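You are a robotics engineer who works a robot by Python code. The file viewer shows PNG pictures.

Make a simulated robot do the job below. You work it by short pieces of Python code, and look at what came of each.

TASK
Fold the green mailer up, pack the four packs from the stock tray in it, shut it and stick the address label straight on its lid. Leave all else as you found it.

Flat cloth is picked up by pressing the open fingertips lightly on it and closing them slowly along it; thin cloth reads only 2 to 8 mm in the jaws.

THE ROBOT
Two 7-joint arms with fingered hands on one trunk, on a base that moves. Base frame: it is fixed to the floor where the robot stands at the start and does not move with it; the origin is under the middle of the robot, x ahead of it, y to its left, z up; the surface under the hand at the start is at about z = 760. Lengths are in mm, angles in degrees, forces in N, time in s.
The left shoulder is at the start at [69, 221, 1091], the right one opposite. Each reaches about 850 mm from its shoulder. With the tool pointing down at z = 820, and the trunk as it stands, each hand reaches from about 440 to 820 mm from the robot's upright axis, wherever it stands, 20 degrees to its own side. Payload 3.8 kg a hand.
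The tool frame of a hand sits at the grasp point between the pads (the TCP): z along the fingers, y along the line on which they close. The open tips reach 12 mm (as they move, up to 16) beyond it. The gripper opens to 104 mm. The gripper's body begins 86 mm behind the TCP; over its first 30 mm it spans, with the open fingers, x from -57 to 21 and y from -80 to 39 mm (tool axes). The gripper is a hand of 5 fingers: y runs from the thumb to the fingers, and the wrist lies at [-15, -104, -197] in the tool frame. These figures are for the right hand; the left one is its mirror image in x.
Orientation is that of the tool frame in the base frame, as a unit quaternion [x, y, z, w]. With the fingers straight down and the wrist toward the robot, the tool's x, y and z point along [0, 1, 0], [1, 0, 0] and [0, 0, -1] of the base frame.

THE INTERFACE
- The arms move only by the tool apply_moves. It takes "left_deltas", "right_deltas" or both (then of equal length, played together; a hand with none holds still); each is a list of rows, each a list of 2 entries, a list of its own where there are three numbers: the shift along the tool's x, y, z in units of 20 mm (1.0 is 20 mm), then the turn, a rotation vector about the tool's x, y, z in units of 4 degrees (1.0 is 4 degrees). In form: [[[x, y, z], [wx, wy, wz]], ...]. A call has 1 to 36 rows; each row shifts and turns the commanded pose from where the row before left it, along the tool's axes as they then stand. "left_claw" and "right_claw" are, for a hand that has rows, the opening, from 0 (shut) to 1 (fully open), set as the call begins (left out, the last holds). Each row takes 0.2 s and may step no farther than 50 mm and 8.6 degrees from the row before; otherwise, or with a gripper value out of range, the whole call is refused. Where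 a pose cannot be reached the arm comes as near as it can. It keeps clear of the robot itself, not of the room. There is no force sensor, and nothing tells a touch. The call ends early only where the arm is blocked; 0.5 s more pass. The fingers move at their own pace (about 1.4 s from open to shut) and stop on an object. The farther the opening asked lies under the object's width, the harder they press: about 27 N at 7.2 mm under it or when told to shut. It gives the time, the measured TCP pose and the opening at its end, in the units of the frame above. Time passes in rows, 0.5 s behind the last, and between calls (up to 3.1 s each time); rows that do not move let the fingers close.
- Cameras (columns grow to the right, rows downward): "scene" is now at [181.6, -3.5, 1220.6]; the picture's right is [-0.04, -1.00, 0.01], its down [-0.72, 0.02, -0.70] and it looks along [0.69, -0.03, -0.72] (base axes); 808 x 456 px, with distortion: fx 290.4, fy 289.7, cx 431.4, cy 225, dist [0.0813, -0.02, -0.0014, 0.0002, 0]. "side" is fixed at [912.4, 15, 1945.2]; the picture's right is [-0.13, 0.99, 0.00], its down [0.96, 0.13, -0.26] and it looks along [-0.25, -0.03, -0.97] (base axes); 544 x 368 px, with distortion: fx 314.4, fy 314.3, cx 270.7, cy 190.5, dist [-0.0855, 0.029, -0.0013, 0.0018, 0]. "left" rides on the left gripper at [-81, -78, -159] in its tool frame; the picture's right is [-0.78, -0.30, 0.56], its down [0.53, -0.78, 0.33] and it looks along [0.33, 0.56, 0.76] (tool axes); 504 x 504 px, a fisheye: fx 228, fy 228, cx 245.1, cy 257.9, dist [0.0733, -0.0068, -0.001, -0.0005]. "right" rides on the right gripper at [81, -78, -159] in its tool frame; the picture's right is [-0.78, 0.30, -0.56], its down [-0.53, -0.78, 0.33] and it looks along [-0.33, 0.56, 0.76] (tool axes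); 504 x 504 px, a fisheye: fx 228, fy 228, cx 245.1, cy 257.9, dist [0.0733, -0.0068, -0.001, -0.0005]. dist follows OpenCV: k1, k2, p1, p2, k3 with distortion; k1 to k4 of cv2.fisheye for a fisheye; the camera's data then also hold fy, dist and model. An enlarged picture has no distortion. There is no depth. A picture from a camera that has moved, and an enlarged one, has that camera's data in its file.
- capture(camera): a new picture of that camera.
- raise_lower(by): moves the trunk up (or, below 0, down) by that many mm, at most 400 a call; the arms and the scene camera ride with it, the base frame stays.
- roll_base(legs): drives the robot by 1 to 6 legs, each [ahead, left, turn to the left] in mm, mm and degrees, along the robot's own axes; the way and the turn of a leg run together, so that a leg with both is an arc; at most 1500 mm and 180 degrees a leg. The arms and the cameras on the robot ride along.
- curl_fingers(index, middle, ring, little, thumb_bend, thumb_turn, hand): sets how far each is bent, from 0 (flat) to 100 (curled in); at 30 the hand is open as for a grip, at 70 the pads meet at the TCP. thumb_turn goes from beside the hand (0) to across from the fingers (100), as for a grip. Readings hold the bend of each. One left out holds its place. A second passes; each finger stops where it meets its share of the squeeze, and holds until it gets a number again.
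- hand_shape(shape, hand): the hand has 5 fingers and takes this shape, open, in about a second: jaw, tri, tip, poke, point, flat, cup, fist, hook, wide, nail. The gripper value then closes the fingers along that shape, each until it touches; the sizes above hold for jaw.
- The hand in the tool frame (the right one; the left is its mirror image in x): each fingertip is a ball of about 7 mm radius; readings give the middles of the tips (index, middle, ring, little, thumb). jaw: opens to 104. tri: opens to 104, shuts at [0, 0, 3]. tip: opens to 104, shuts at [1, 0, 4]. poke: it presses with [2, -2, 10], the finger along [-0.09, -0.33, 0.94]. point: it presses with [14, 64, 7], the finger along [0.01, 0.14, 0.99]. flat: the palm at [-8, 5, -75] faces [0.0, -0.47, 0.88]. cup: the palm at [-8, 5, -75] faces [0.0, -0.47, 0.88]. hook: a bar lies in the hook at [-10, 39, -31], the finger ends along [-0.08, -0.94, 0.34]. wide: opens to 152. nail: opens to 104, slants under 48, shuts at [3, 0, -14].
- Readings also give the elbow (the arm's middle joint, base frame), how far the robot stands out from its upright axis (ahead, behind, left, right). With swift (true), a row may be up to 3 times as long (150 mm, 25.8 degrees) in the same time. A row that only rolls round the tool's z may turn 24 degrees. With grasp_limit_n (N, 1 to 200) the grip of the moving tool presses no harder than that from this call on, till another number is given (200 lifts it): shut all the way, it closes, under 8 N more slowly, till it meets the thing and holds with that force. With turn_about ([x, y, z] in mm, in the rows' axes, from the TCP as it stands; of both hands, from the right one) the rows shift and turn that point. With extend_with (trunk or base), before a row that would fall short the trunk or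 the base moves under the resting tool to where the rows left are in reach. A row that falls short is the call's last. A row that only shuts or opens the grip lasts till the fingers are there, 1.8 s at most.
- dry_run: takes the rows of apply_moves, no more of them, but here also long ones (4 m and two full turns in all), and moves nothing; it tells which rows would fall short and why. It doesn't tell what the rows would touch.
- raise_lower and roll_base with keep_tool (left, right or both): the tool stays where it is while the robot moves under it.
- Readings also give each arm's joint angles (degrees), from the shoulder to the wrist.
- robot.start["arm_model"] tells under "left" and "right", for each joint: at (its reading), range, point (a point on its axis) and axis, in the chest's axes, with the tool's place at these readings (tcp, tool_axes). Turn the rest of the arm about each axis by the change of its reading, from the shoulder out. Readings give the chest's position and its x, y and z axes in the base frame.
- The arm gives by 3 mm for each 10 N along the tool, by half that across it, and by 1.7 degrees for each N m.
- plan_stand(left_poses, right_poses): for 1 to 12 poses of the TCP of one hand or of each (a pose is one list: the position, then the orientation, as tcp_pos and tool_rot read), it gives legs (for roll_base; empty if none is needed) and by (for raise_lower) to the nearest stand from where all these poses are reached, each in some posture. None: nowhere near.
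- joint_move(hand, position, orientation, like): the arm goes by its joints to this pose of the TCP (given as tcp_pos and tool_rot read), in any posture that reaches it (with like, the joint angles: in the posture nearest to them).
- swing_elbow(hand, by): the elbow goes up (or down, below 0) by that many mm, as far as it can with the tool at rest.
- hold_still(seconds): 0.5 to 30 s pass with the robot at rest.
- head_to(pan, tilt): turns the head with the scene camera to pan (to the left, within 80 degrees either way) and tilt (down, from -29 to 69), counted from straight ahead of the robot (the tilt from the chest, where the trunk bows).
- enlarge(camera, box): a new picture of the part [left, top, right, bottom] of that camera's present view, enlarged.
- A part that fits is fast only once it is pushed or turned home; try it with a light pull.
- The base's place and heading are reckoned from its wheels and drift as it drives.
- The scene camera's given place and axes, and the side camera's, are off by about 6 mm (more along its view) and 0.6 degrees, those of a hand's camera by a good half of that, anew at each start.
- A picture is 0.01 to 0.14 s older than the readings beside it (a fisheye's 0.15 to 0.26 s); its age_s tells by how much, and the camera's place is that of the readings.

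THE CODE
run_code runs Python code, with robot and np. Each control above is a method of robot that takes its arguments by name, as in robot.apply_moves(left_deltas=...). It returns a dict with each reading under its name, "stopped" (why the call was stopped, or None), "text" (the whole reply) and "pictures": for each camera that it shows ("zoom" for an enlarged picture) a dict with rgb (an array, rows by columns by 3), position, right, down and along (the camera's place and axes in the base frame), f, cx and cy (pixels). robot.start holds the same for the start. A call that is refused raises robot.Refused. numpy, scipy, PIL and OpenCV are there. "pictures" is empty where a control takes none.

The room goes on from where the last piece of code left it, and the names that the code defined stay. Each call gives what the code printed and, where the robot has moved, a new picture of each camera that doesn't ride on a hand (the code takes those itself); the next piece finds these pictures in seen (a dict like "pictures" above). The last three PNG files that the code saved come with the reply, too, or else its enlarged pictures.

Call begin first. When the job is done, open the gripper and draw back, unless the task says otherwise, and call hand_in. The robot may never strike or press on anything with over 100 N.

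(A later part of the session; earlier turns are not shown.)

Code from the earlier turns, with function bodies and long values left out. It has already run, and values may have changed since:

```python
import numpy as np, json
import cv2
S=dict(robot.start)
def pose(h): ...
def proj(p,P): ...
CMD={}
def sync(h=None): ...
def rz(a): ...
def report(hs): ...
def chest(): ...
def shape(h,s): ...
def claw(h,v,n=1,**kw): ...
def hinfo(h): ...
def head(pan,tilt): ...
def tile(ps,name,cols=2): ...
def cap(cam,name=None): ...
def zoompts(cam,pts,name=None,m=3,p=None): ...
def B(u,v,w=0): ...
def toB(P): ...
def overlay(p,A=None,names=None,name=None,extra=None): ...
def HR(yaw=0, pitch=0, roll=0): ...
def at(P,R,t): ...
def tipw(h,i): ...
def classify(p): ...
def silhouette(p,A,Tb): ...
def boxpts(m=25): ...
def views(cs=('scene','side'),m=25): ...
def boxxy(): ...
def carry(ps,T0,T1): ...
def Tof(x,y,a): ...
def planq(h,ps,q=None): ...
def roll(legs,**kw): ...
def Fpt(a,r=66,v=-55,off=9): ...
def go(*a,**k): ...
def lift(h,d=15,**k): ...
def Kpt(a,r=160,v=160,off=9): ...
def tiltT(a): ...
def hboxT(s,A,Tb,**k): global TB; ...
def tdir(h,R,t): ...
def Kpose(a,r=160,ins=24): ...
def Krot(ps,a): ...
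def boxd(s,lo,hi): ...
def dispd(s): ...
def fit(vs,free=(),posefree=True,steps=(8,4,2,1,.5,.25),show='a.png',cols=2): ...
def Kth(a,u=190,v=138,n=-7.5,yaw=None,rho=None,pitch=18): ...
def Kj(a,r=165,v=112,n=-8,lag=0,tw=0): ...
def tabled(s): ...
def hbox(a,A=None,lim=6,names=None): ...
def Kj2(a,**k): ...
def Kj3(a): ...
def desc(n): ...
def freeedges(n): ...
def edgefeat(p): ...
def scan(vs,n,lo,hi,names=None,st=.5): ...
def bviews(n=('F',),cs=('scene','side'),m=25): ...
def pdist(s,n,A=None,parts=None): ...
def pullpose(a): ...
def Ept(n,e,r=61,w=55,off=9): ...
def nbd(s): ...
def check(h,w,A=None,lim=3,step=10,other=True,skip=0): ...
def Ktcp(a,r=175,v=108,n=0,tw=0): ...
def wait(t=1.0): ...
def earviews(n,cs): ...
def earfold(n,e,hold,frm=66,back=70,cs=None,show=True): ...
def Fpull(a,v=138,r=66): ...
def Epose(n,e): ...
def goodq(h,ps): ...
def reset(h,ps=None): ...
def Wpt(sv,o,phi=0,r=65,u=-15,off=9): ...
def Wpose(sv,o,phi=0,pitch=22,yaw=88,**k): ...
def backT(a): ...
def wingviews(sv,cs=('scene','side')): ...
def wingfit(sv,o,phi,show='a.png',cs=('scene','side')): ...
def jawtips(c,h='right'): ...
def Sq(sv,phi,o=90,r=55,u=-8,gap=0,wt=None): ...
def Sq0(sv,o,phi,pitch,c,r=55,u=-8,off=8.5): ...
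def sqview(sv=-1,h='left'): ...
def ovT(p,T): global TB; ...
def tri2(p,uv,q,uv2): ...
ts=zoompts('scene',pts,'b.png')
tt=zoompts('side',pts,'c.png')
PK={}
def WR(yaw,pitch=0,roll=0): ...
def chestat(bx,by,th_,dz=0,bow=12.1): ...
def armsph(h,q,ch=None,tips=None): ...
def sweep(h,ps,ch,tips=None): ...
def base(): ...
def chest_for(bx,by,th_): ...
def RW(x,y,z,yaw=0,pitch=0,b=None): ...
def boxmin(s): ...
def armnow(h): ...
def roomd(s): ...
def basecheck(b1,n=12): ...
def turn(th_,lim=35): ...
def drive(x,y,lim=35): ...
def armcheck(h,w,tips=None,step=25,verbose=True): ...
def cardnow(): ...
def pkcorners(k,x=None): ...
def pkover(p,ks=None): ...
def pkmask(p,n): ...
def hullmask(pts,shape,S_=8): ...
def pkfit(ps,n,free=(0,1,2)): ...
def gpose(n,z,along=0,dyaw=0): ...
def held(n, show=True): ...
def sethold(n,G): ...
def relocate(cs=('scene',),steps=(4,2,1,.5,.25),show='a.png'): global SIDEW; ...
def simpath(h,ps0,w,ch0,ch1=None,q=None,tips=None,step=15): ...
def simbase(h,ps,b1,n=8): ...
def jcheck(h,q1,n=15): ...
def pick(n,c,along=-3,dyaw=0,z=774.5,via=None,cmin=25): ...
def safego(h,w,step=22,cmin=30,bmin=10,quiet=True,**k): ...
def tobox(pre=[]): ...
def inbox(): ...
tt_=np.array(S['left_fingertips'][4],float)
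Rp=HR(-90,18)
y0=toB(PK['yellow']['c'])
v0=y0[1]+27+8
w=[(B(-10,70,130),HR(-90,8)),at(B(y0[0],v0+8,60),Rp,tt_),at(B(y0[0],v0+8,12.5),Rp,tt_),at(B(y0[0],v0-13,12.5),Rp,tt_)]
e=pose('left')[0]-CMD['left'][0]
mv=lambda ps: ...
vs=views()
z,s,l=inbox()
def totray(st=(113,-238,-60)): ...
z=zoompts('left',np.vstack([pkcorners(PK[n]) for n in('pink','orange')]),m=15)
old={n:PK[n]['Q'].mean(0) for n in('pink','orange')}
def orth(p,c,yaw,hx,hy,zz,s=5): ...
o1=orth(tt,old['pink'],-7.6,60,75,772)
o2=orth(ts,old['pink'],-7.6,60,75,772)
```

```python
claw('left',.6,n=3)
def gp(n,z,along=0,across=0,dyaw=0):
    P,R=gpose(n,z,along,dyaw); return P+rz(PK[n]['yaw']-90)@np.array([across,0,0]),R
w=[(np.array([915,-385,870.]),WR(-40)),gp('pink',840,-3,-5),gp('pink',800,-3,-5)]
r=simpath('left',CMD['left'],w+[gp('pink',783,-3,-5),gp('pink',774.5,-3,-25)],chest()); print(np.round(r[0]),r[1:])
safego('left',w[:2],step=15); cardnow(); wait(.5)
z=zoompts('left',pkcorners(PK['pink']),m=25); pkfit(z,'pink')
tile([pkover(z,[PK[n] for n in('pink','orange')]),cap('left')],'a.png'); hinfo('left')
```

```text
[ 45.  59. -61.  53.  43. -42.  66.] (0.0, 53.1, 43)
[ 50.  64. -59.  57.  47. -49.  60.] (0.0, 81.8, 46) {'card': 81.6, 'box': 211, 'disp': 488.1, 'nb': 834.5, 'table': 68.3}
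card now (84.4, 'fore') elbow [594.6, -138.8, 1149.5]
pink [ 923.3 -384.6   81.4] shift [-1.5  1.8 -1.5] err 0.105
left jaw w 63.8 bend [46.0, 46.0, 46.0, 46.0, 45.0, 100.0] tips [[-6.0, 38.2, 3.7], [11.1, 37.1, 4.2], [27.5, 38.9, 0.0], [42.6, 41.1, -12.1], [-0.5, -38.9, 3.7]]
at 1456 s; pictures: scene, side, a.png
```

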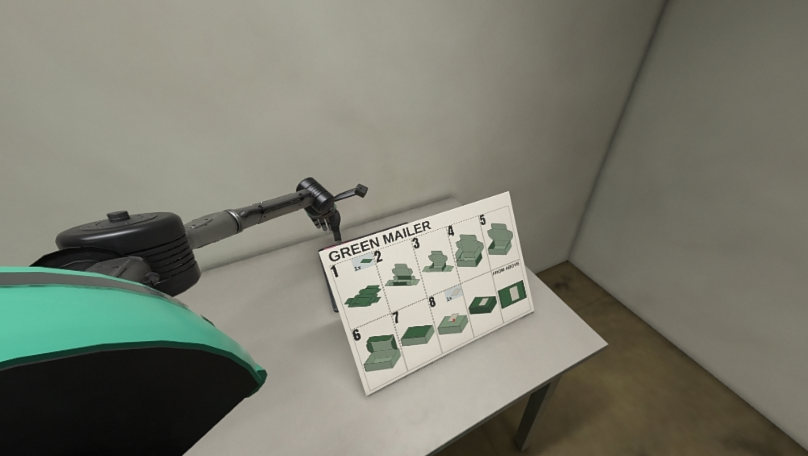

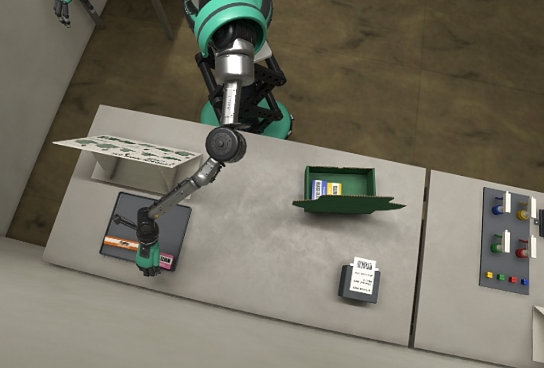

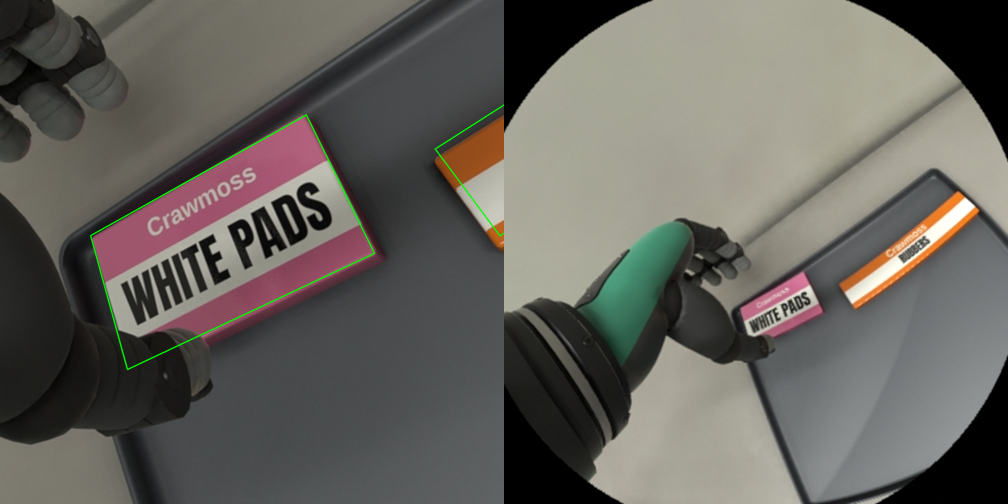

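```python
PK['pink']['yaw']=82.; sync('left')
go(left=[gp('pink',805,-3,-4),gp('pink',792,-3,-4)],step=8); e=pose('left')[0]-CMD['left'][0]; mv=lambda ps:(ps[0]-e,ps[1])
go(left=mv(gp('pink',783.5,-3,-4)),step=2.5); print((pose('left')[0]-gp('pink',783.5,-3,-4)[0]).round(1))
z1=zoompts('left',pkcorners(PK['pink']),m=25)
go(left=[mv(gp('pink',782,-3,-9)),mv(gp('pink',779,-3,-15)),mv(gp('pink',778,-3,-27))],step=2.5); cardnow(); wait(.5)
z=zoompts('left',pkcorners(PK['pink']),m=25)
tile([pkover(z1,[PK['pink']]),pkover(z,[PK['pink']])],'a.png')
```

```text
left at [ 918.8 -387.7  792.1] err [-0.11 -0.64  0.1 ] aerr 0.2 w 63.8 q [50.9, 58.4, -65.9, 47.2, 48.7, -41.0, 59.3]
left at [ 921.2 -386.8  784.7] err [ 2.18 -0.39  1.3 ] aerr 0.3 w 63.7 q [50.5, 57.0, -65.8, 45.0, 48.6, -39.6, 58.8]
[2.3 0.3 1.2]
left at [ 900.1 -384.8  784.7] err [ 3.86 -1.59  6.8 ] aerr 0.9 w 63.7 q [47.2, 61.6, -66.1, 55.3, 43.2, -41.6, 68.3]
card now (58.5, 'fore') elbow [590.2, -146.4, 1127.8]
at 1462 s; pictures: scene, side, a.png
```

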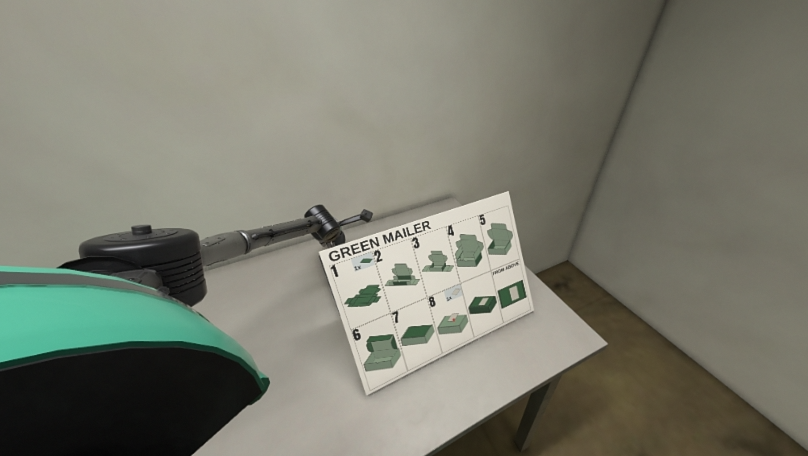

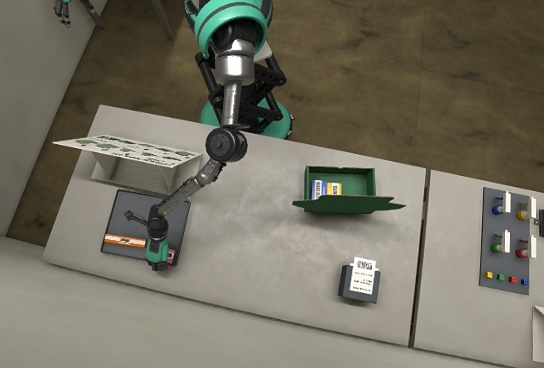

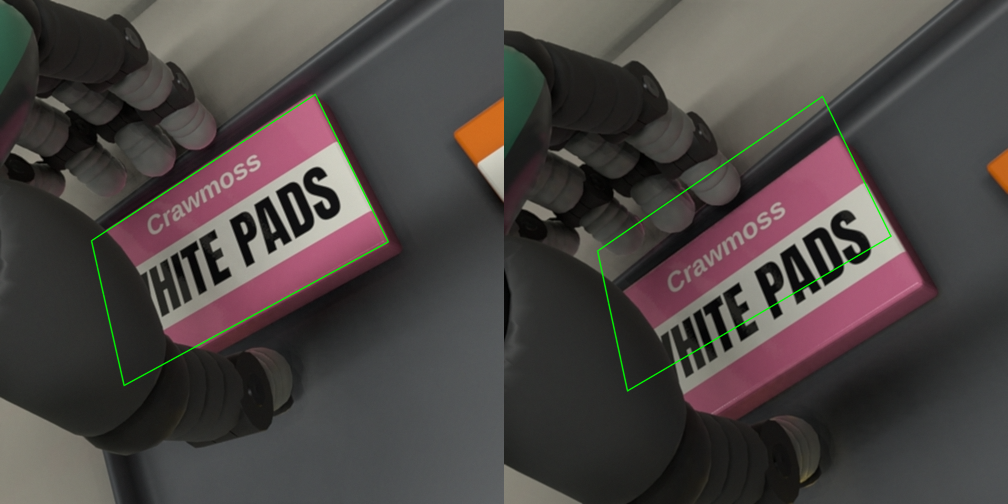

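```python
raw0=robot.start['pictures']['side']['rgb']
def sidecmp(box=(35,125,225,285),s=4,name='a.png'):
    now=robot.capture(camera='side')['pictures']['side']['rgb']
    a,b=[cv2.resize(np.ascontiguousarray(x[box[1]:box[3],box[0]:box[2]]),None,fx=s,fy=s,interpolation=cv2.INTER_CUBIC) for x in(raw0,now)]
    m=b.copy(); m[...,0]=a[...,1]; m[...,1]=b[...,1]; m[...,2]=b[...,1]
    tile([b,m],name)
sidecmp()
```

```text
at 1462 s; pictures: a.png
```

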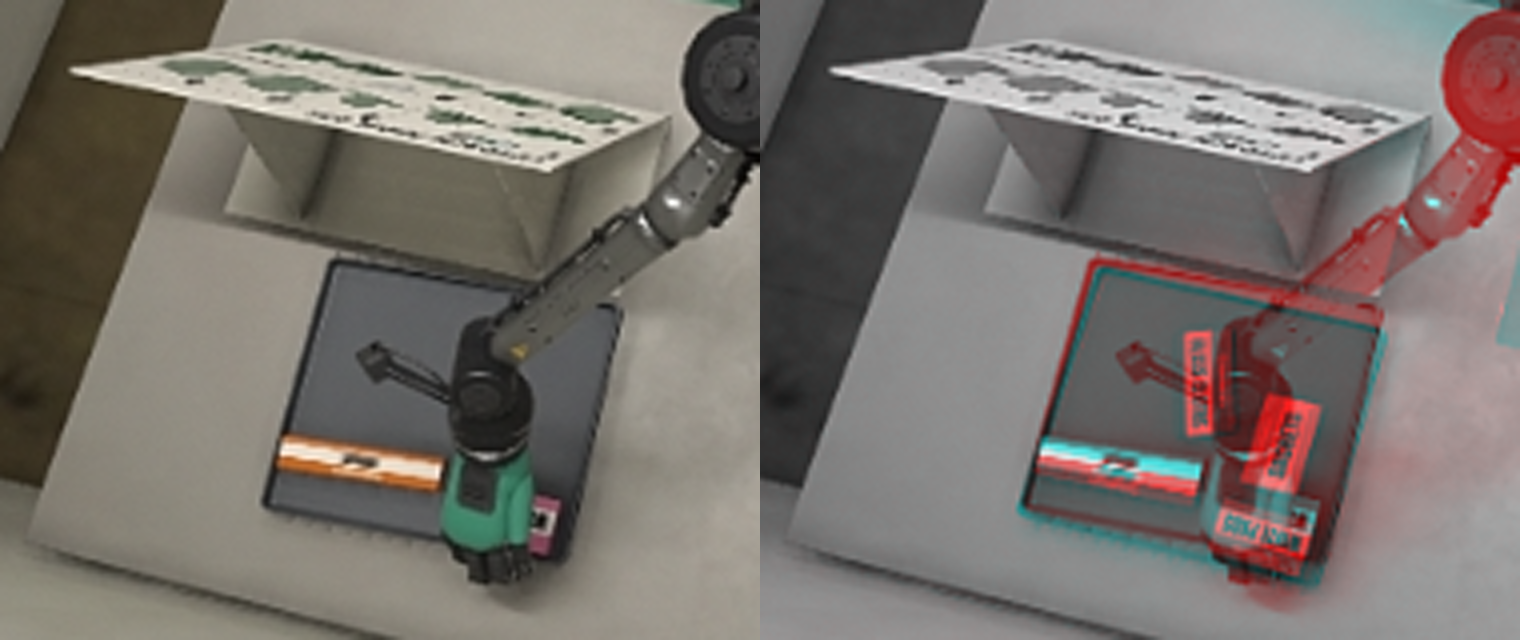

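```python
go(left=mv(gp('pink',778.5,-3,-5)),step=2.5)
go(left=mv(gp('pink',786,-3,-8)),step=3); go(left=gp('pink',835,-3,-8),step=10); wait(.5)
sidecmp(name='b.png')
z=zoompts('left',pkcorners(PK['pink']),m=25); pkfit(z,'pink'); tile([pkover(z,[PK['pink']])],'a.png',1)
```

```text
left at [ 917.9 -386.8  778.7] err [-0.13 -0.53  0.3 ] aerr 0.3 w 63.3 q [49.8, 56.4, -65.1, 44.3, 48.3, -39.3, 58.7]
left at [ 917.2 -387.8  784.5] err [ 2.14 -1.94 -1.4 ] aerr 0.2 w 60.8 q [49.7, 58.0, -65.0, 47.1, 47.7, -40.5, 60.0]
left at [ 915.7 -387.6  836.2] err [ 0.75 -1.1   1.2 ] aerr 0.3 w 60.8 q [51.0, 64.4, -63.0, 57.4, 48.0, -47.1, 60.6]
pink [ 911.5 -382.9   88. ] shift [-11.8   1.8   6. ] err 0.114
at 1468 s; pictures: scene, side, b.png, a.png
```

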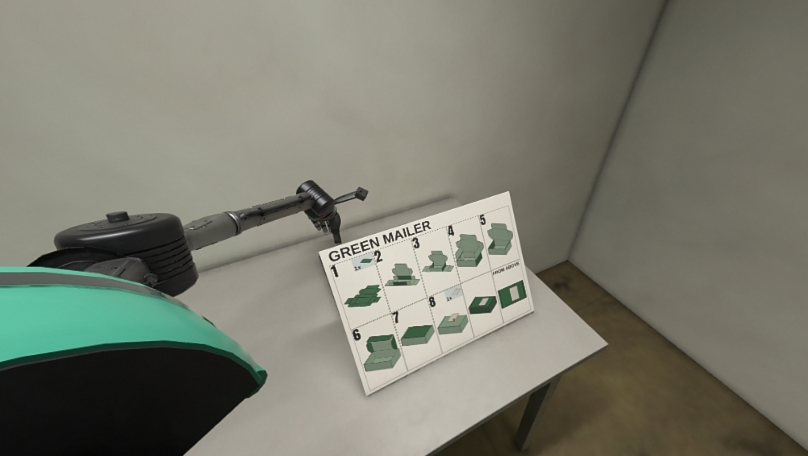

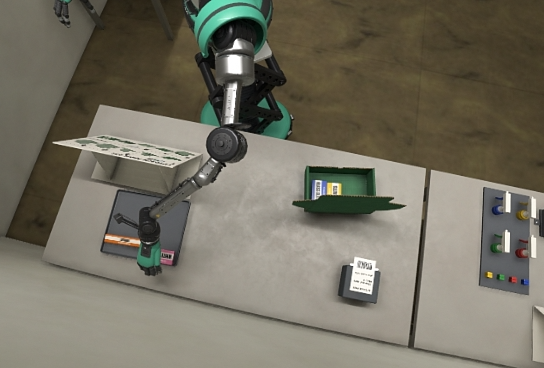

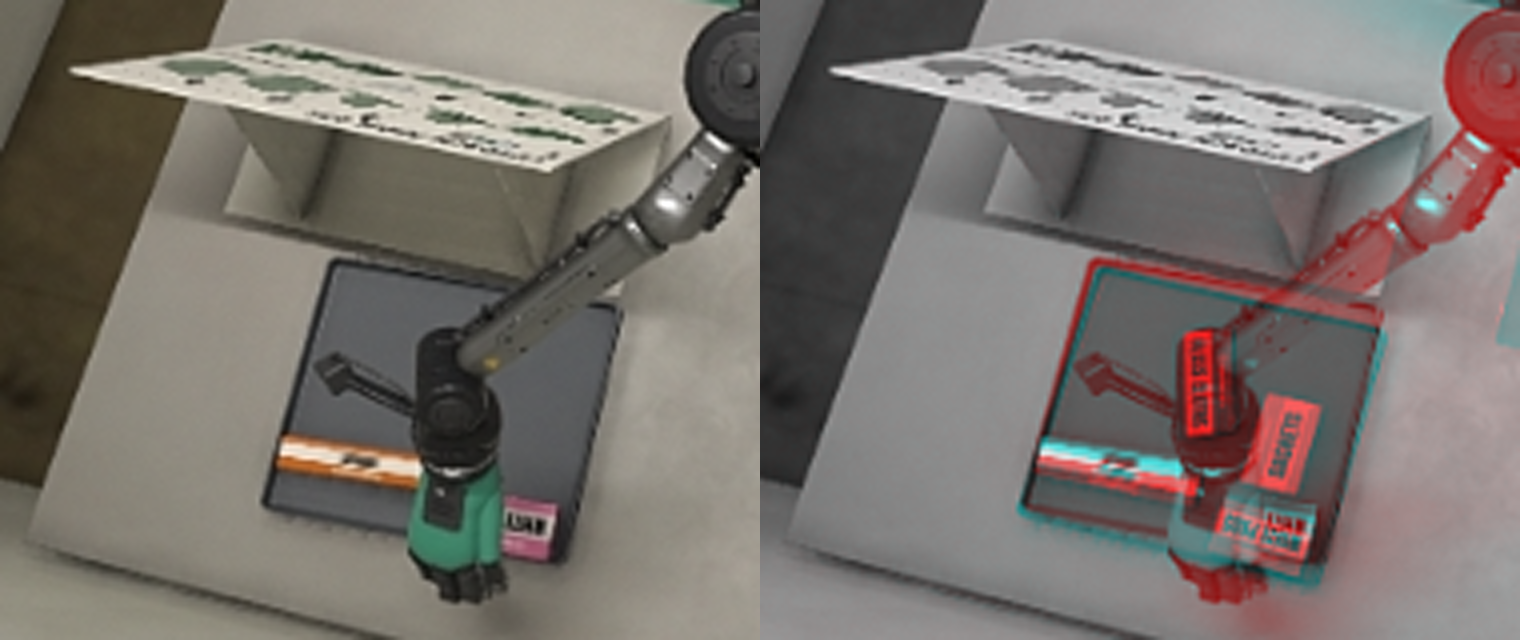

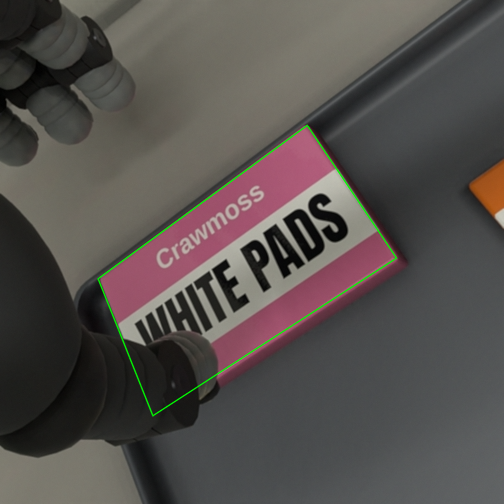

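```python
safego('left',[(np.array([905,-370,900.]),WR(-45)),(np.array([850,-250,930.]),WR(-75))]); wait(.5)
pts=[[x,y,770] for x in(840,960) for y in(-310,-480)]
s1=zoompts('side',pts); l1=zoompts('left',pts)
k_old=dict(PK['pink']); pkfit(l1,'pink'); kl=dict(PK['pink']); pkfit(s1,'pink'); ks=dict(PK['pink'])
o1=orth(s1,ks['c'],ks['yaw']-90,50,85,773); o2=orth(l1,kl['c'],kl['yaw']-90,50,85,773)
for o in(o1,o2):
    for k in range(0,100,10): cv2.line(o,(0,k*5),(15,k*5),(255,255,0),1); cv2.putText(o,str(50-k),(18,k*5+4),0,.4,(255,255,0))
    for k in range(5,170,10): cv2.line(o,(k*5,0),(k*5,15),(255,255,0),1); cv2.putText(o,str(85-k),(k*5-8,28),0,.4,(255,255,0))
tile([o1,o2],'a.png'); PK['pink']=kl
shape('left','tip'); claw('left',1,n=3); wait(1); hinfo('left')
```

```text
[ 44. 100. -70.  74. 144. -42. -66.] (0.0, 92.6, 20) {'card': 97.9, 'box': 196, 'disp': 462.0, 'nb': 778.9, 'table': 76.6}
pink [ 911.3 -384.4   88.5] shift [-0.2 -1.5  0.5] err 0.026
pink [ 908.8 -380.9   87.2] shift [-2.5  3.5 -1.2] err 0.101
left tip w 103.3 bend [31.0, 93.0, 95.0, 96.0, 30.0, 97.0] tips [[-1.4, 58.7, 2.7], [8.9, -4.2, -47.4], [25.2, -7.0, -54.8], [36.5, -8.7, -61.1], [0.1, -60.0, 2.2]]
at 1474 s; pictures: scene, side, a.png
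```

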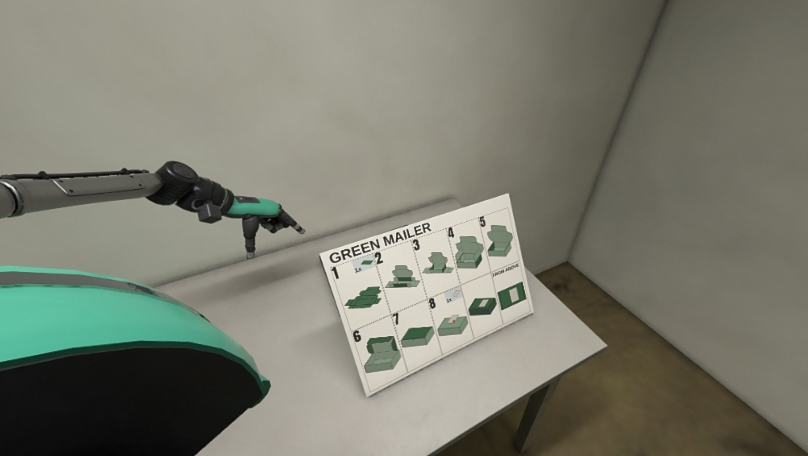

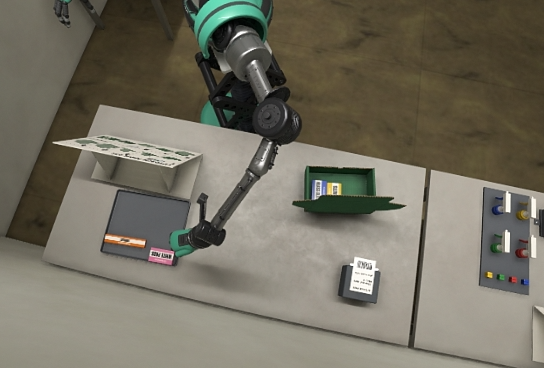

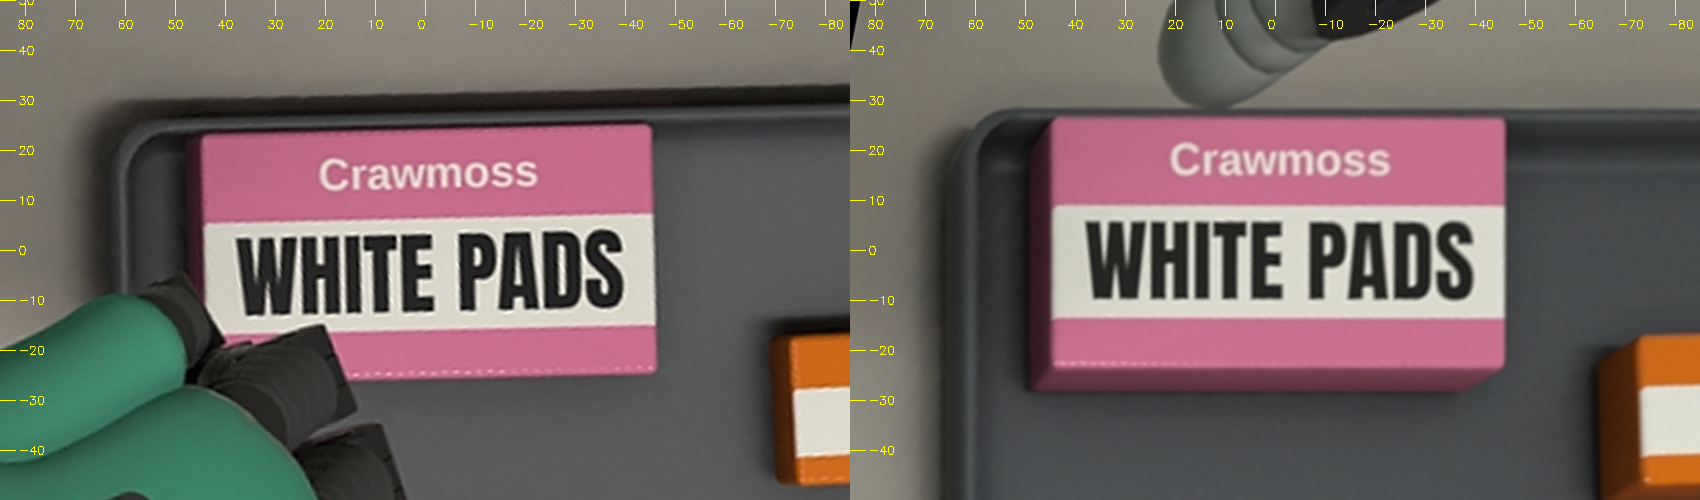

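```python
kp=dict(PK['pink']); kp['c']=np.array([911.3,-383.8,776.4]); kp['yaw']=88.3; PK['pink']=dict(kp)
tth=np.array([0,-60,2.5]); Rp=WR(kp['yaw']-180,0,35)
def TP(a,z,x=0): return at(np.array([kp['c'][0],kp['c'][1],z])+rz(kp['yaw'])@np.array([a,-x,0]),Rp,tth)
w=[(np.array([880,-330,890.]),WR(-85,0,20)),TP(54,830),TP(54,795)]
r=simpath('left',CMD['left'],w+[TP(54,779),TP(47,773),TP(47,790,-70),TP(47,773,-70)],chest()); print(np.round(r[0]),r[1:])
safego('left',w,step=12); wait(.5); cardnow(); print(tipw('left',4),TP(54,795)[0]+Rp@tth)
z=zoompts('left',np.vstack([pkcorners(kp),[tipw('left',4)+[0,25,0]]]),m=15); s1=zoompts('side',pts)
im=pkover(z,[kp]); u,v=proj(z,tipw('left',4))[0]; cv2.circle(im,(int(u),int(v)),3,(0,255,255),-1)
tile([im,s1],'a.png')
```

```text
[  64.   73. -108.   73.  132.    6.  -82.] (0.1, 70.9, 23)
[ 37.  67. -60.  54. 124. -14. -93.] (0.0, 87.9, 23) {'card': 87.6, 'box': 197, 'disp': 471.9, 'nb': 782.4, 'table': 26.8}
card now (104.5, 'fore') elbow [587.3, -106.3, 1131.0]
[ 911.45 -330.75  795.65] [ 912.9  -329.82  795.  ]
at 1479 s; pictures: scene, side, a.png
```

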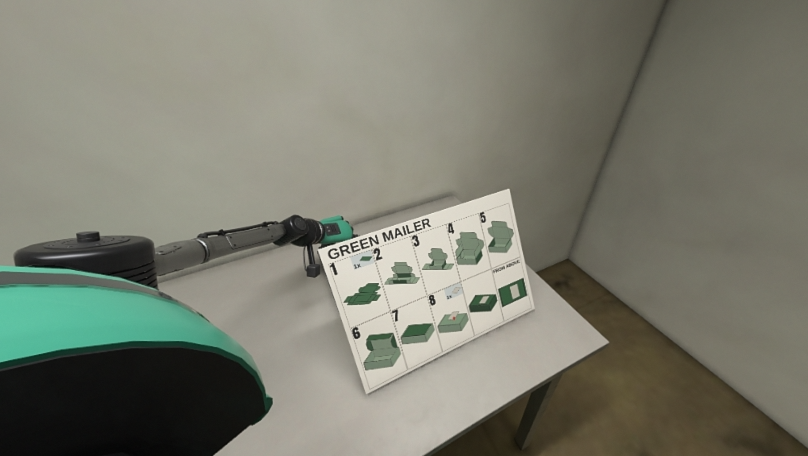

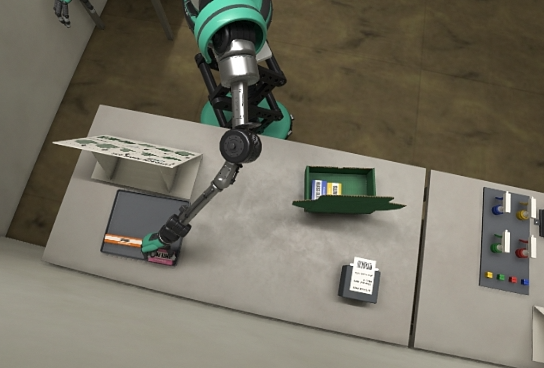

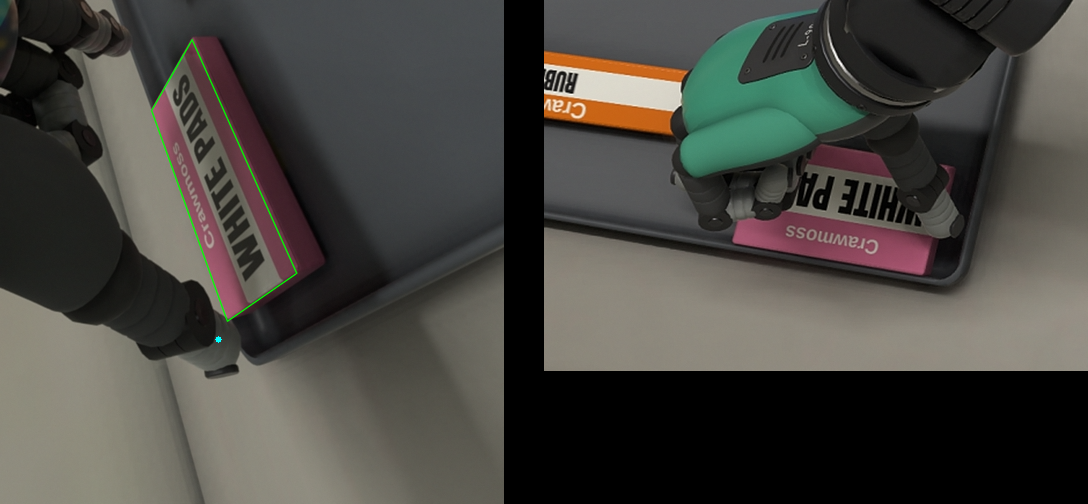

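```python
def threl(): d=rz(-kp['yaw'])@(tipw('left',4)-kp['c']); return (round(d[0],1),round(-d[1],1),round(tipw('left',4)[2],1))
sync('left'); go(left=TP(54,786),step=3); e=pose('left')[0]-CMD['left'][0]; mv=lambda ps:(ps[0]-e,ps[1]); print(threl())
go(left=mv(TP(54,780)),step=2); print(threl())
z1=zoompts('left',np.vstack([pkcorners(kp),[tipw('left',4)+[0,25,0]]]),m=15)
go(left=mv(TP(45,780)),step=2); print(threl())
z=zoompts('left',np.vstack([pkcorners(kp),[tipw('left',4)+[0,25,0]]]),m=15); s1=zoompts('side',pts)
tile([pkover(z1,[kp]),pkover(z,[kp]),s1],'a.png',3)
```

```text
left at [ 910.8 -388.9  787.7] err [ 1.11  0.85 -0.35] aerr 0.3 w 103.3 q [35.1, 66.6, -56.5, 54.9, 121.1, -14.4, -91.7]
(np.float64(54.1), np.float64(0.6), np.float64(785.9))
left at [ 909.1 -391.7  782.5] err [ 0.52 -1.09  0.1 ] aerr 0.3 w 103.3 q [34.6, 65.6, -55.7, 54.1, 121.4, -14.3, -92.7]
(np.float64(51.2), np.float64(-1.0), np.float64(780.7))
left at [ 910.  -400.2  781.7] err [ 1.69 -0.59 -0.7 ] aerr 0.3 w 103.3 q [36.5, 64.4, -57.0, 52.9, 119.6, -14.5, -91.1]
(np.float64(43.3), np.float64(-0.0), np.float64(779.5))
at 1482 s; pictures: scene, side, a.png
```

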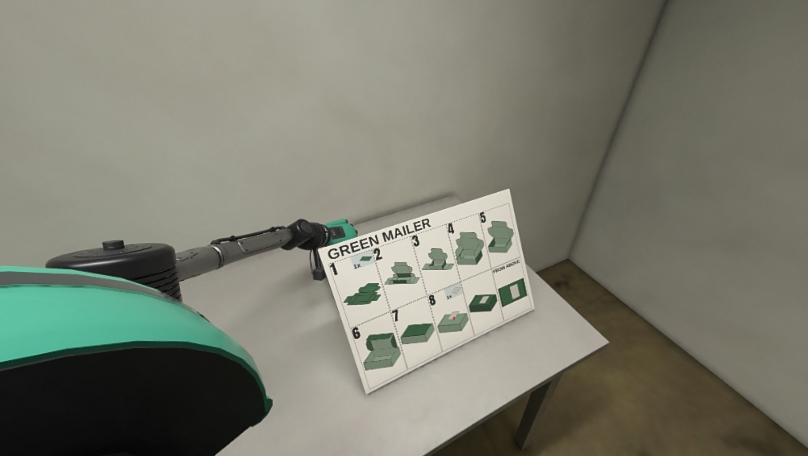

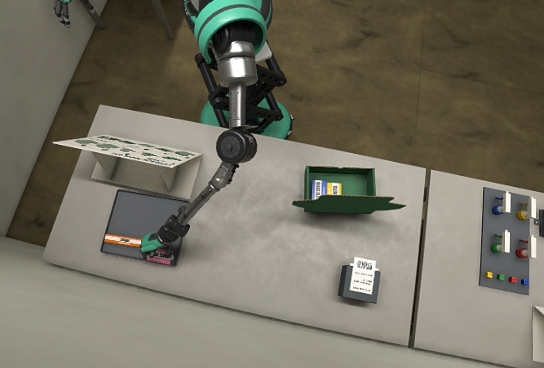

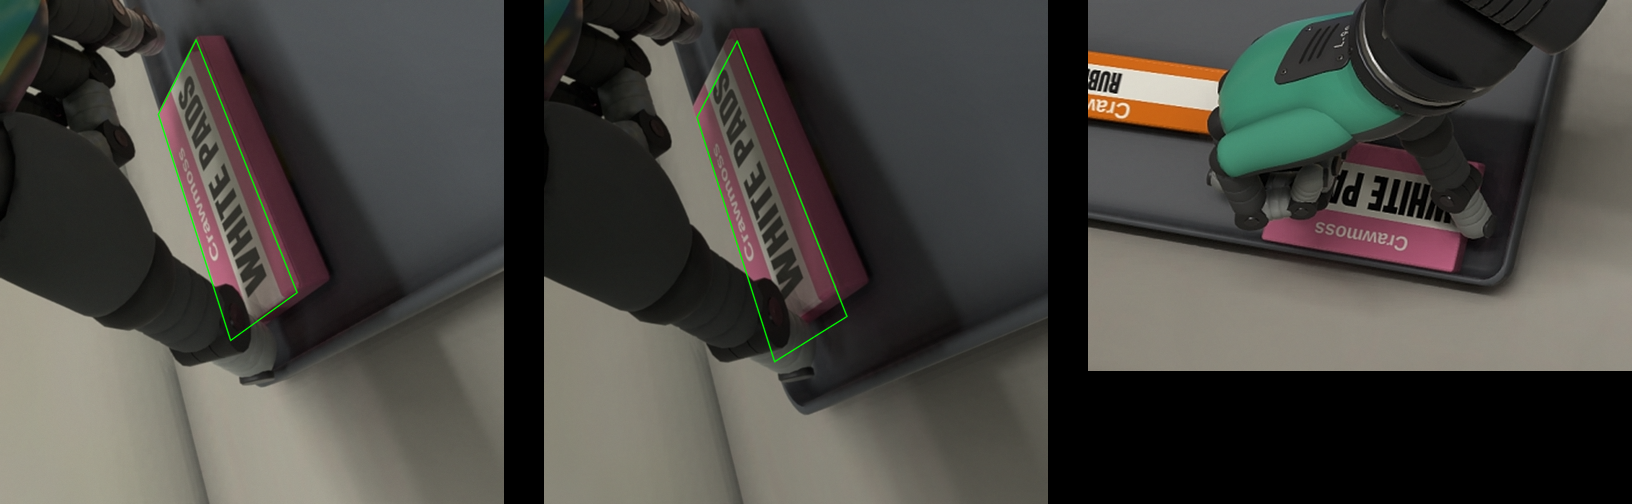

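```python
go(left=[mv(TP(49,780)),mv(TP(49,773))],step=2); print(threl())
claw('left',0,n=5,grasp_limit_n=10); wait(1); hinfo('left'); report(['left'])
P,R=CMD['left']; go(left=[(P+[-3,0,5],R),(P+[-14,0,17],R)],step=3); wait(.5); hinfo('left')
z=zoompts('left',np.vstack([pkcorners(kp),[tipw('left',4)+[0,25,0]]]),m=25); s1=zoompts('side',pts)
tile([z,s1],'a.png')
```

```text
left at [ 909.4 -397.1  775.1] err [ 0.97 -1.49 -0.3 ] aerr 0.3 w 103.3 q [34.9, 63.4, -54.8, 51.7, 120.8, -14.8, -93.9]
(np.float64(46.4), np.float64(-0.8), np.float64(773.0))
left tip w 89.6 bend [37.0, 100.0, 100.0, 100.0, 35.0, 98.0] tips [[0.7, 48.7, 4.7], [9.0, -2.7, -57.5], [25.1, -4.6, -65.8], [36.8, -5.7, -70.9], [-0.1, -51.5, 3.0]]
left at [ 909.4 -396.8  775.2] err [ 0.97 -1.19 -0.2 ] aerr 0.3 w 89.6 q [34.8, 63.4, -54.7, 51.7, 120.9, -14.8, -94.0]
left at [ 896.3 -395.8  792.2] err [ 1.87 -0.19 -0.2 ] aerr 0.3 w 88.1 q [37.7, 69.7, -63.1, 61.1, 114.6, -10.6, -80.6]
left tip w 88.1 bend [38.0, 100.0, 100.0, 100.0, 35.0, 98.0] tips [[0.0, 48.3, 4.0], [9.0, -2.7, -57.5], [25.8, -4.4, -65.0], [36.8, -5.7, -70.9], [-0.3, -52.4, 3.7]]
at 1489 s; pictures: scene, side, a.png
```

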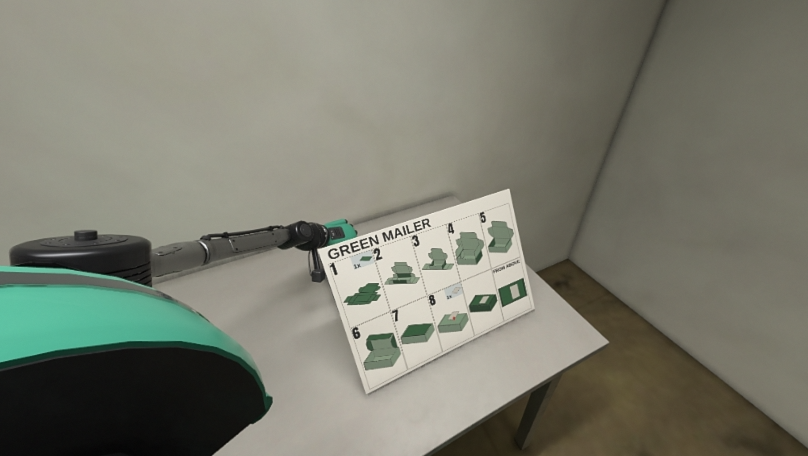

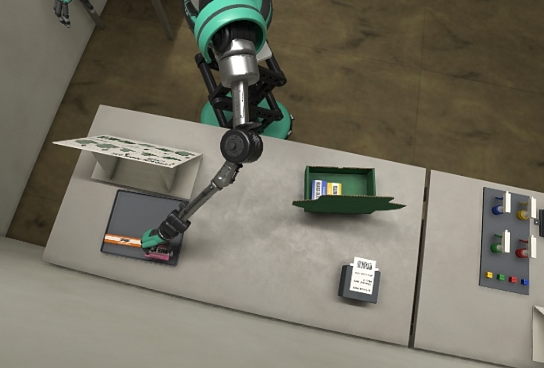

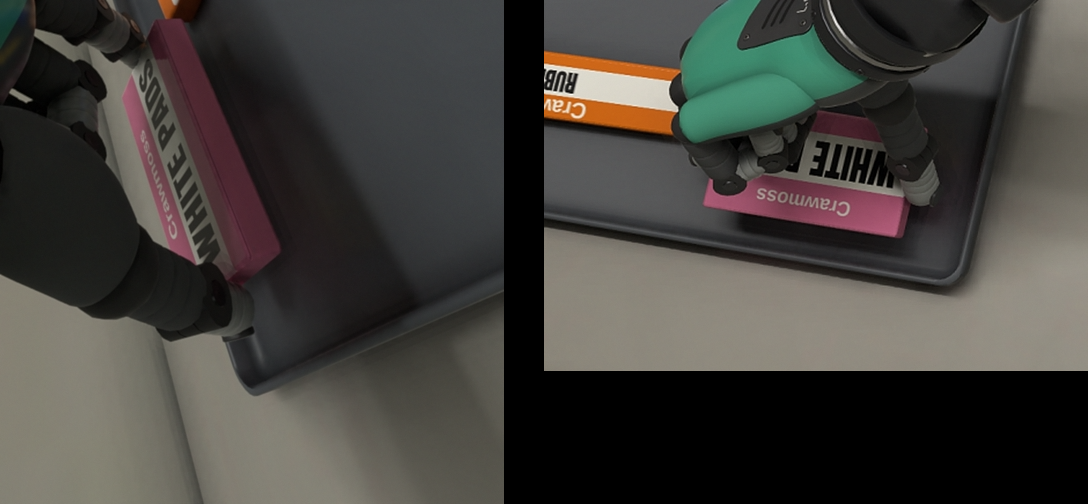

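```python
Pn,Rn=CMD['left']
for x,y,da in[(835,-398,0),(835,-400,-12),(838,-402,-20),(872,-392,0)]:
    R2=rz(da)@Rn; w=[(np.array([x,y,795.]),R2),(np.array([x,y,775.]),R2)]
    r=simpath('left',CMD['left'],w,chest()); 
    g=[(np.array([x,y,850.]),R2),(np.array([x+10,y,860.]),WR(-50)),(np.array([x,y,820.]),WR(-2+da)),(np.array([x,y,775.]),WR(-2+da))]
    r2=simpath('left',w[-1],g,chest(),q=r[0]); print(x,y,da,np.round(r[0]),r[1:],np.round(r2[0]),r2[1:])
```

```text
835 -398 0 [ 20.  72. -48.  77.  48.  -9. -15.] (0.2, 64.8, 58) [ 28.  60. -41.  73.  28. -58.  79.] (0.0, 19.7, 52)
835 -400 -12 [  20.   72.  -47.   71.  129.  -13. -105.] (0.0, 94.0, 35) [ 36.  67. -57.  74.  36. -46.  74.] (0.0, 27.8, 36)
838 -402 -20 [  18.   68.  -40.   65.  135.  -24. -120.] (0.0, 101.7, 29) [ 35.  67. -56.  73.  39. -40.  64.] (0.0, 33.4, 29)
872 -392 0 [ 37.  72. -68.  66. 107.  -5. -69.] (0.1, 92.3, 54) [ 49.  63. -71.  63.  40. -48.  81.] (0.1, 40.9, 61)
at 1489 s; pictures: none, as the robot has not moved
```

```python
go(left=[(np.array([872,-390,792.]),Rn),(np.array([872,-390,781.]),Rn)],step=5); e=pose('left')[0]-CMD['left'][0]
go(left=(np.array([872,-391.5,775.])-e,Rn),step=2)
claw('left',.93,n=2); wait(.5); hinfo('left')
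P,R=CMD['left']
safego('left',[(P+[0,0,25],R),(np.array([880,-385,860.]),WR(-80,0,15)),(np.array([885,-385,870.]),WR(-50))],step=10)
shape('left','jaw'); claw('left',.62,n=4); wait(1.5)
PK['pink'].update(c=np.array([872,-390,776.4]),yaw=88.3)
safego('left',[gp('pink',845,-3,3)],step=15); wait(.5); cardnow()
z=zoompts('left',pkcorners(PK['pink']),m=25); pkfit(z,'pink'); tile([pkover(z,[PK['pink']]),cap('left')],'a.png'); hinfo('left')
```

```text
left at [ 873.8 -390.   780.5] err [ 1.8  0.  -0.5] aerr 0.3 w 89.1 q [39.6, 72.6, -71.5, 66.8, 115.6, -4.5, -76.8]
left at [ 870.9 -391.1  775.8] err [0.7 0.4 0.3] aerr 0.4 w 89.1 q [38.4, 71.8, -70.3, 66.1, 116.0, -4.3, -77.9]
left tip w 93.2 bend [35.0, 100.0, 100.0, 100.0, 33.0, 98.0] tips [[0.8, 51.7, 4.2], [9.0, -2.7, -57.5], [25.8, -4.4, -65.0], [36.8, -5.7, -70.9], [0.0, -55.6, 3.3]]
[ 69.  78. -89.  65.  99. -30.  -6.] (0.2, 69.0, 50) {'card': 71.1, 'box': 203, 'disp': 478.4, 'nb': 815.8, 'table': 29.7}
[ 65.  71. -85.  72.  47. -53.  81.] (0.0, 69.9, 61) {'card': 69.9, 'box': 217, 'disp': 494.9, 'nb': 829.1, 'table': 73.6}
card now (71.8, 'fore') elbow [605.4, -124.6, 1179.6]
pink [ 873.  -388.5   88.3] shift [1.  1.5 0. ] err 0.108
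left jaw w 65.7 bend [45.0, 45.0, 45.0, 45.0, 44.0, 99.0] tips [[-6.0, 38.9, 3.9], [11.0, 39.5, 4.2], [27.4, 40.1, 0.4], [40.6, 40.2, -11.7], [-0.4, -40.9, 3.1]]
at 1504 s; pictures: scene, side, a.png
```

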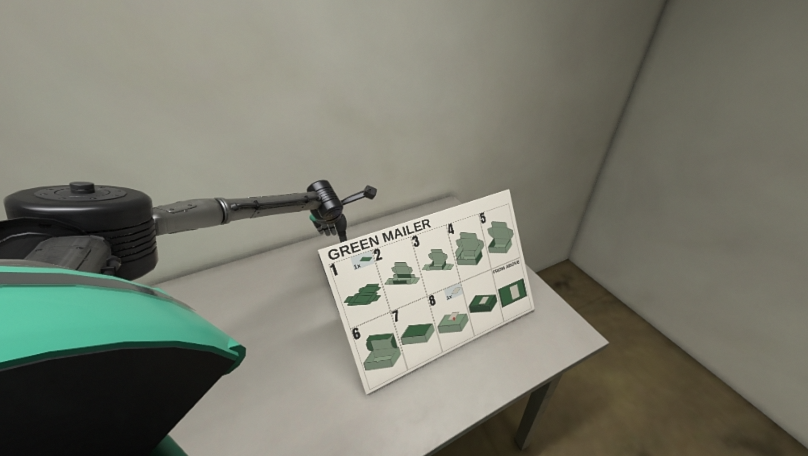

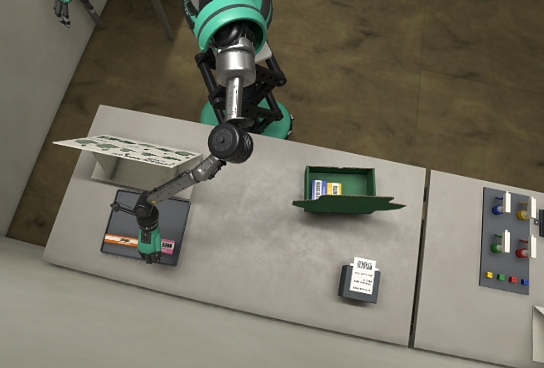

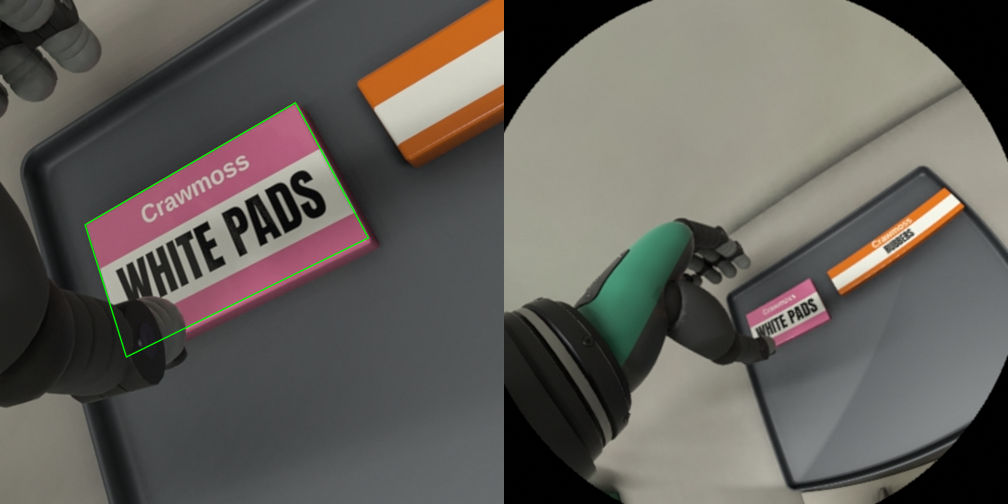

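```python
sync('left'); pick('pink',.62)
```

```text
[ 62.  63. -91.  62.  46. -45.  87.] (0.0, 42.9, 56)
left at [ 873.1 -391.6  786.3] err [ 0.19 -0.1   0.3 ] aerr 0.4 w 65.7 q [61.6, 64.9, -89.1, 63.9, 46.0, -46.5, 85.5]
left at [ 871.4 -391.3  775.3] err [-1.32  0.1   0.8 ] aerr 0.4 w 65.5 q [62.3, 63.6, -92.1, 62.1, 46.2, -44.7, 87.1]
card now (42.7, 'fore') elbow [599.3, -150.4, 1152.7]
left jaw w 44.5 bend [54.0, 54.0, 54.0, 45.0, 53.0, 100.0] tips [[-6.6, 28.5, 3.8], [11.6, 29.9, 4.2], [27.6, 27.8, 0.1], [43.1, 40.9, -12.4], [-1.6, -31.1, 3.2]]
[ 2.7  1.  -0.9]
left at [ 870.7 -391.8  798.5] err [-2.02 -0.4  -1.  ] aerr 0.3 w 43.8 q [63.9, 66.8, -90.9, 66.9, 46.4, -47.8, 85.9]
left jaw w 43.8 bend [54.0, 54.0, 54.0, 45.0, 54.0, 100.0] tips [[-6.6, 28.5, 3.8], [10.4, 28.6, 4.0], [27.6, 27.8, 0.1], [43.1, 40.9, -12.4], [-1.6, -31.1, 3.2]]
at 1512 s; pictures: scene, side, b.png
```

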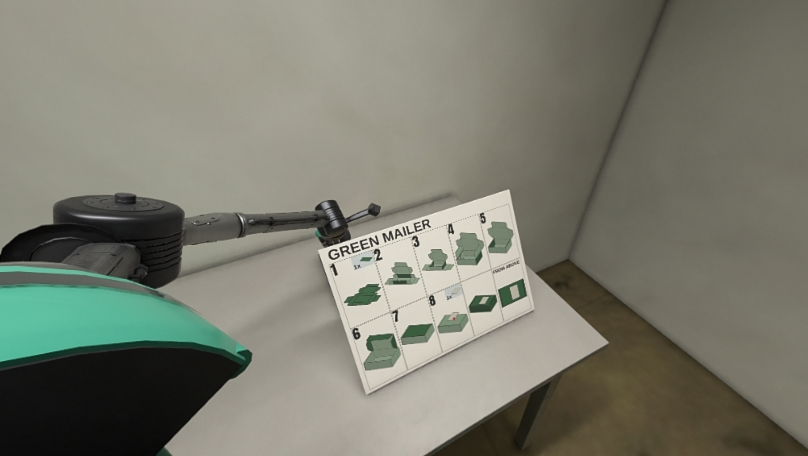

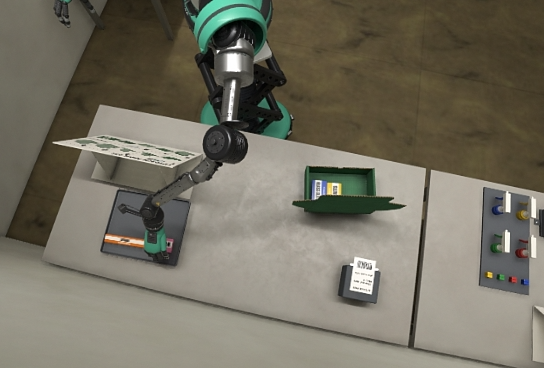

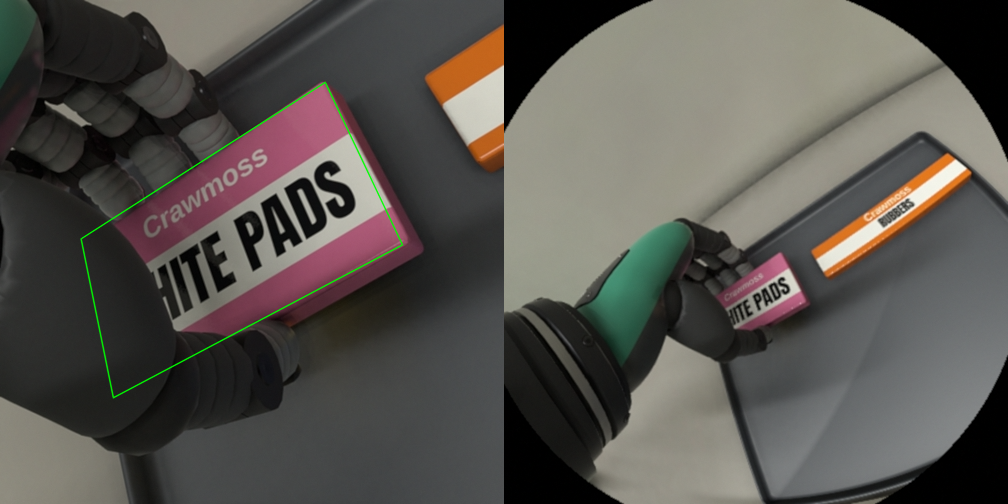

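```python
tobox(pre=[(np.array([880,-390,850.]),WR(-8)),(np.array([870,-385,900.]),WR(-45))]); print(S['left_joint angles'],S['left_width']); vs=relocate()
RF=HR(-90)
safego('left',[(B(-40,300,290),HR(-65)),(B(-25,130,190),HR(-85)),(B(5,58,100),RF)]); sync('left'); wait(.5)
check('left',[(B(7,58,20),RF)],lim=12)
z,s,l=inbox(); tile([z,s,overlay(l,names=['B','IL','F'])],'b.png')
```

```text
[ 91.  79. -70.  78.  96. -71. -17.] (0.0, 57.8, 44) {'card': 60.4, 'box': 206, 'disp': 493.3, 'nb': 809.8, 'table': 45.1}
drive {'card': 177.9, 'box': 113, 'disp': 340.1, 'nb': 415.2, 'table': 304.6}
None [] [84.7, 277.7, -61.2] [78.3, 289.1, 1239.4]
turn {'card': 185.1, 'box': 111, 'disp': 279.9, 'nb': 290.8, 'table': 248.4}
None [] [85.3, 277.5, -19.5] [71.5, 284.7, 1239.5]
[86.2, 78.6, -65.5, 78.5, 95.2, -71.2, -16.1] 43.9
fit {'x': 579.0, 'y': 243.2, 'a': 6.0} 7808
drift [5.  1.5] 0.37
[ 67.  62. -87. 100.  96. -40. -37.] (0.0, 568.9, 15) {'card': 568.9, 'box': 23, 'disp': 186.1, 'nb': 238.8, 'table': 89.8}
   5 / 8 SL:th0 11, IL:th0 11
   6 / 8 SL:th0 8, IL:th0 8
   7 / 8 B:idx2 6, B:th2 6, B:mid2 7, SL:th0 9, IL:th0 8, table:idx2 10
check left hands 406.0 room 176.6 ikerr 0.0
at 1531 s; pictures: scene, side, a.png, b.png
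```

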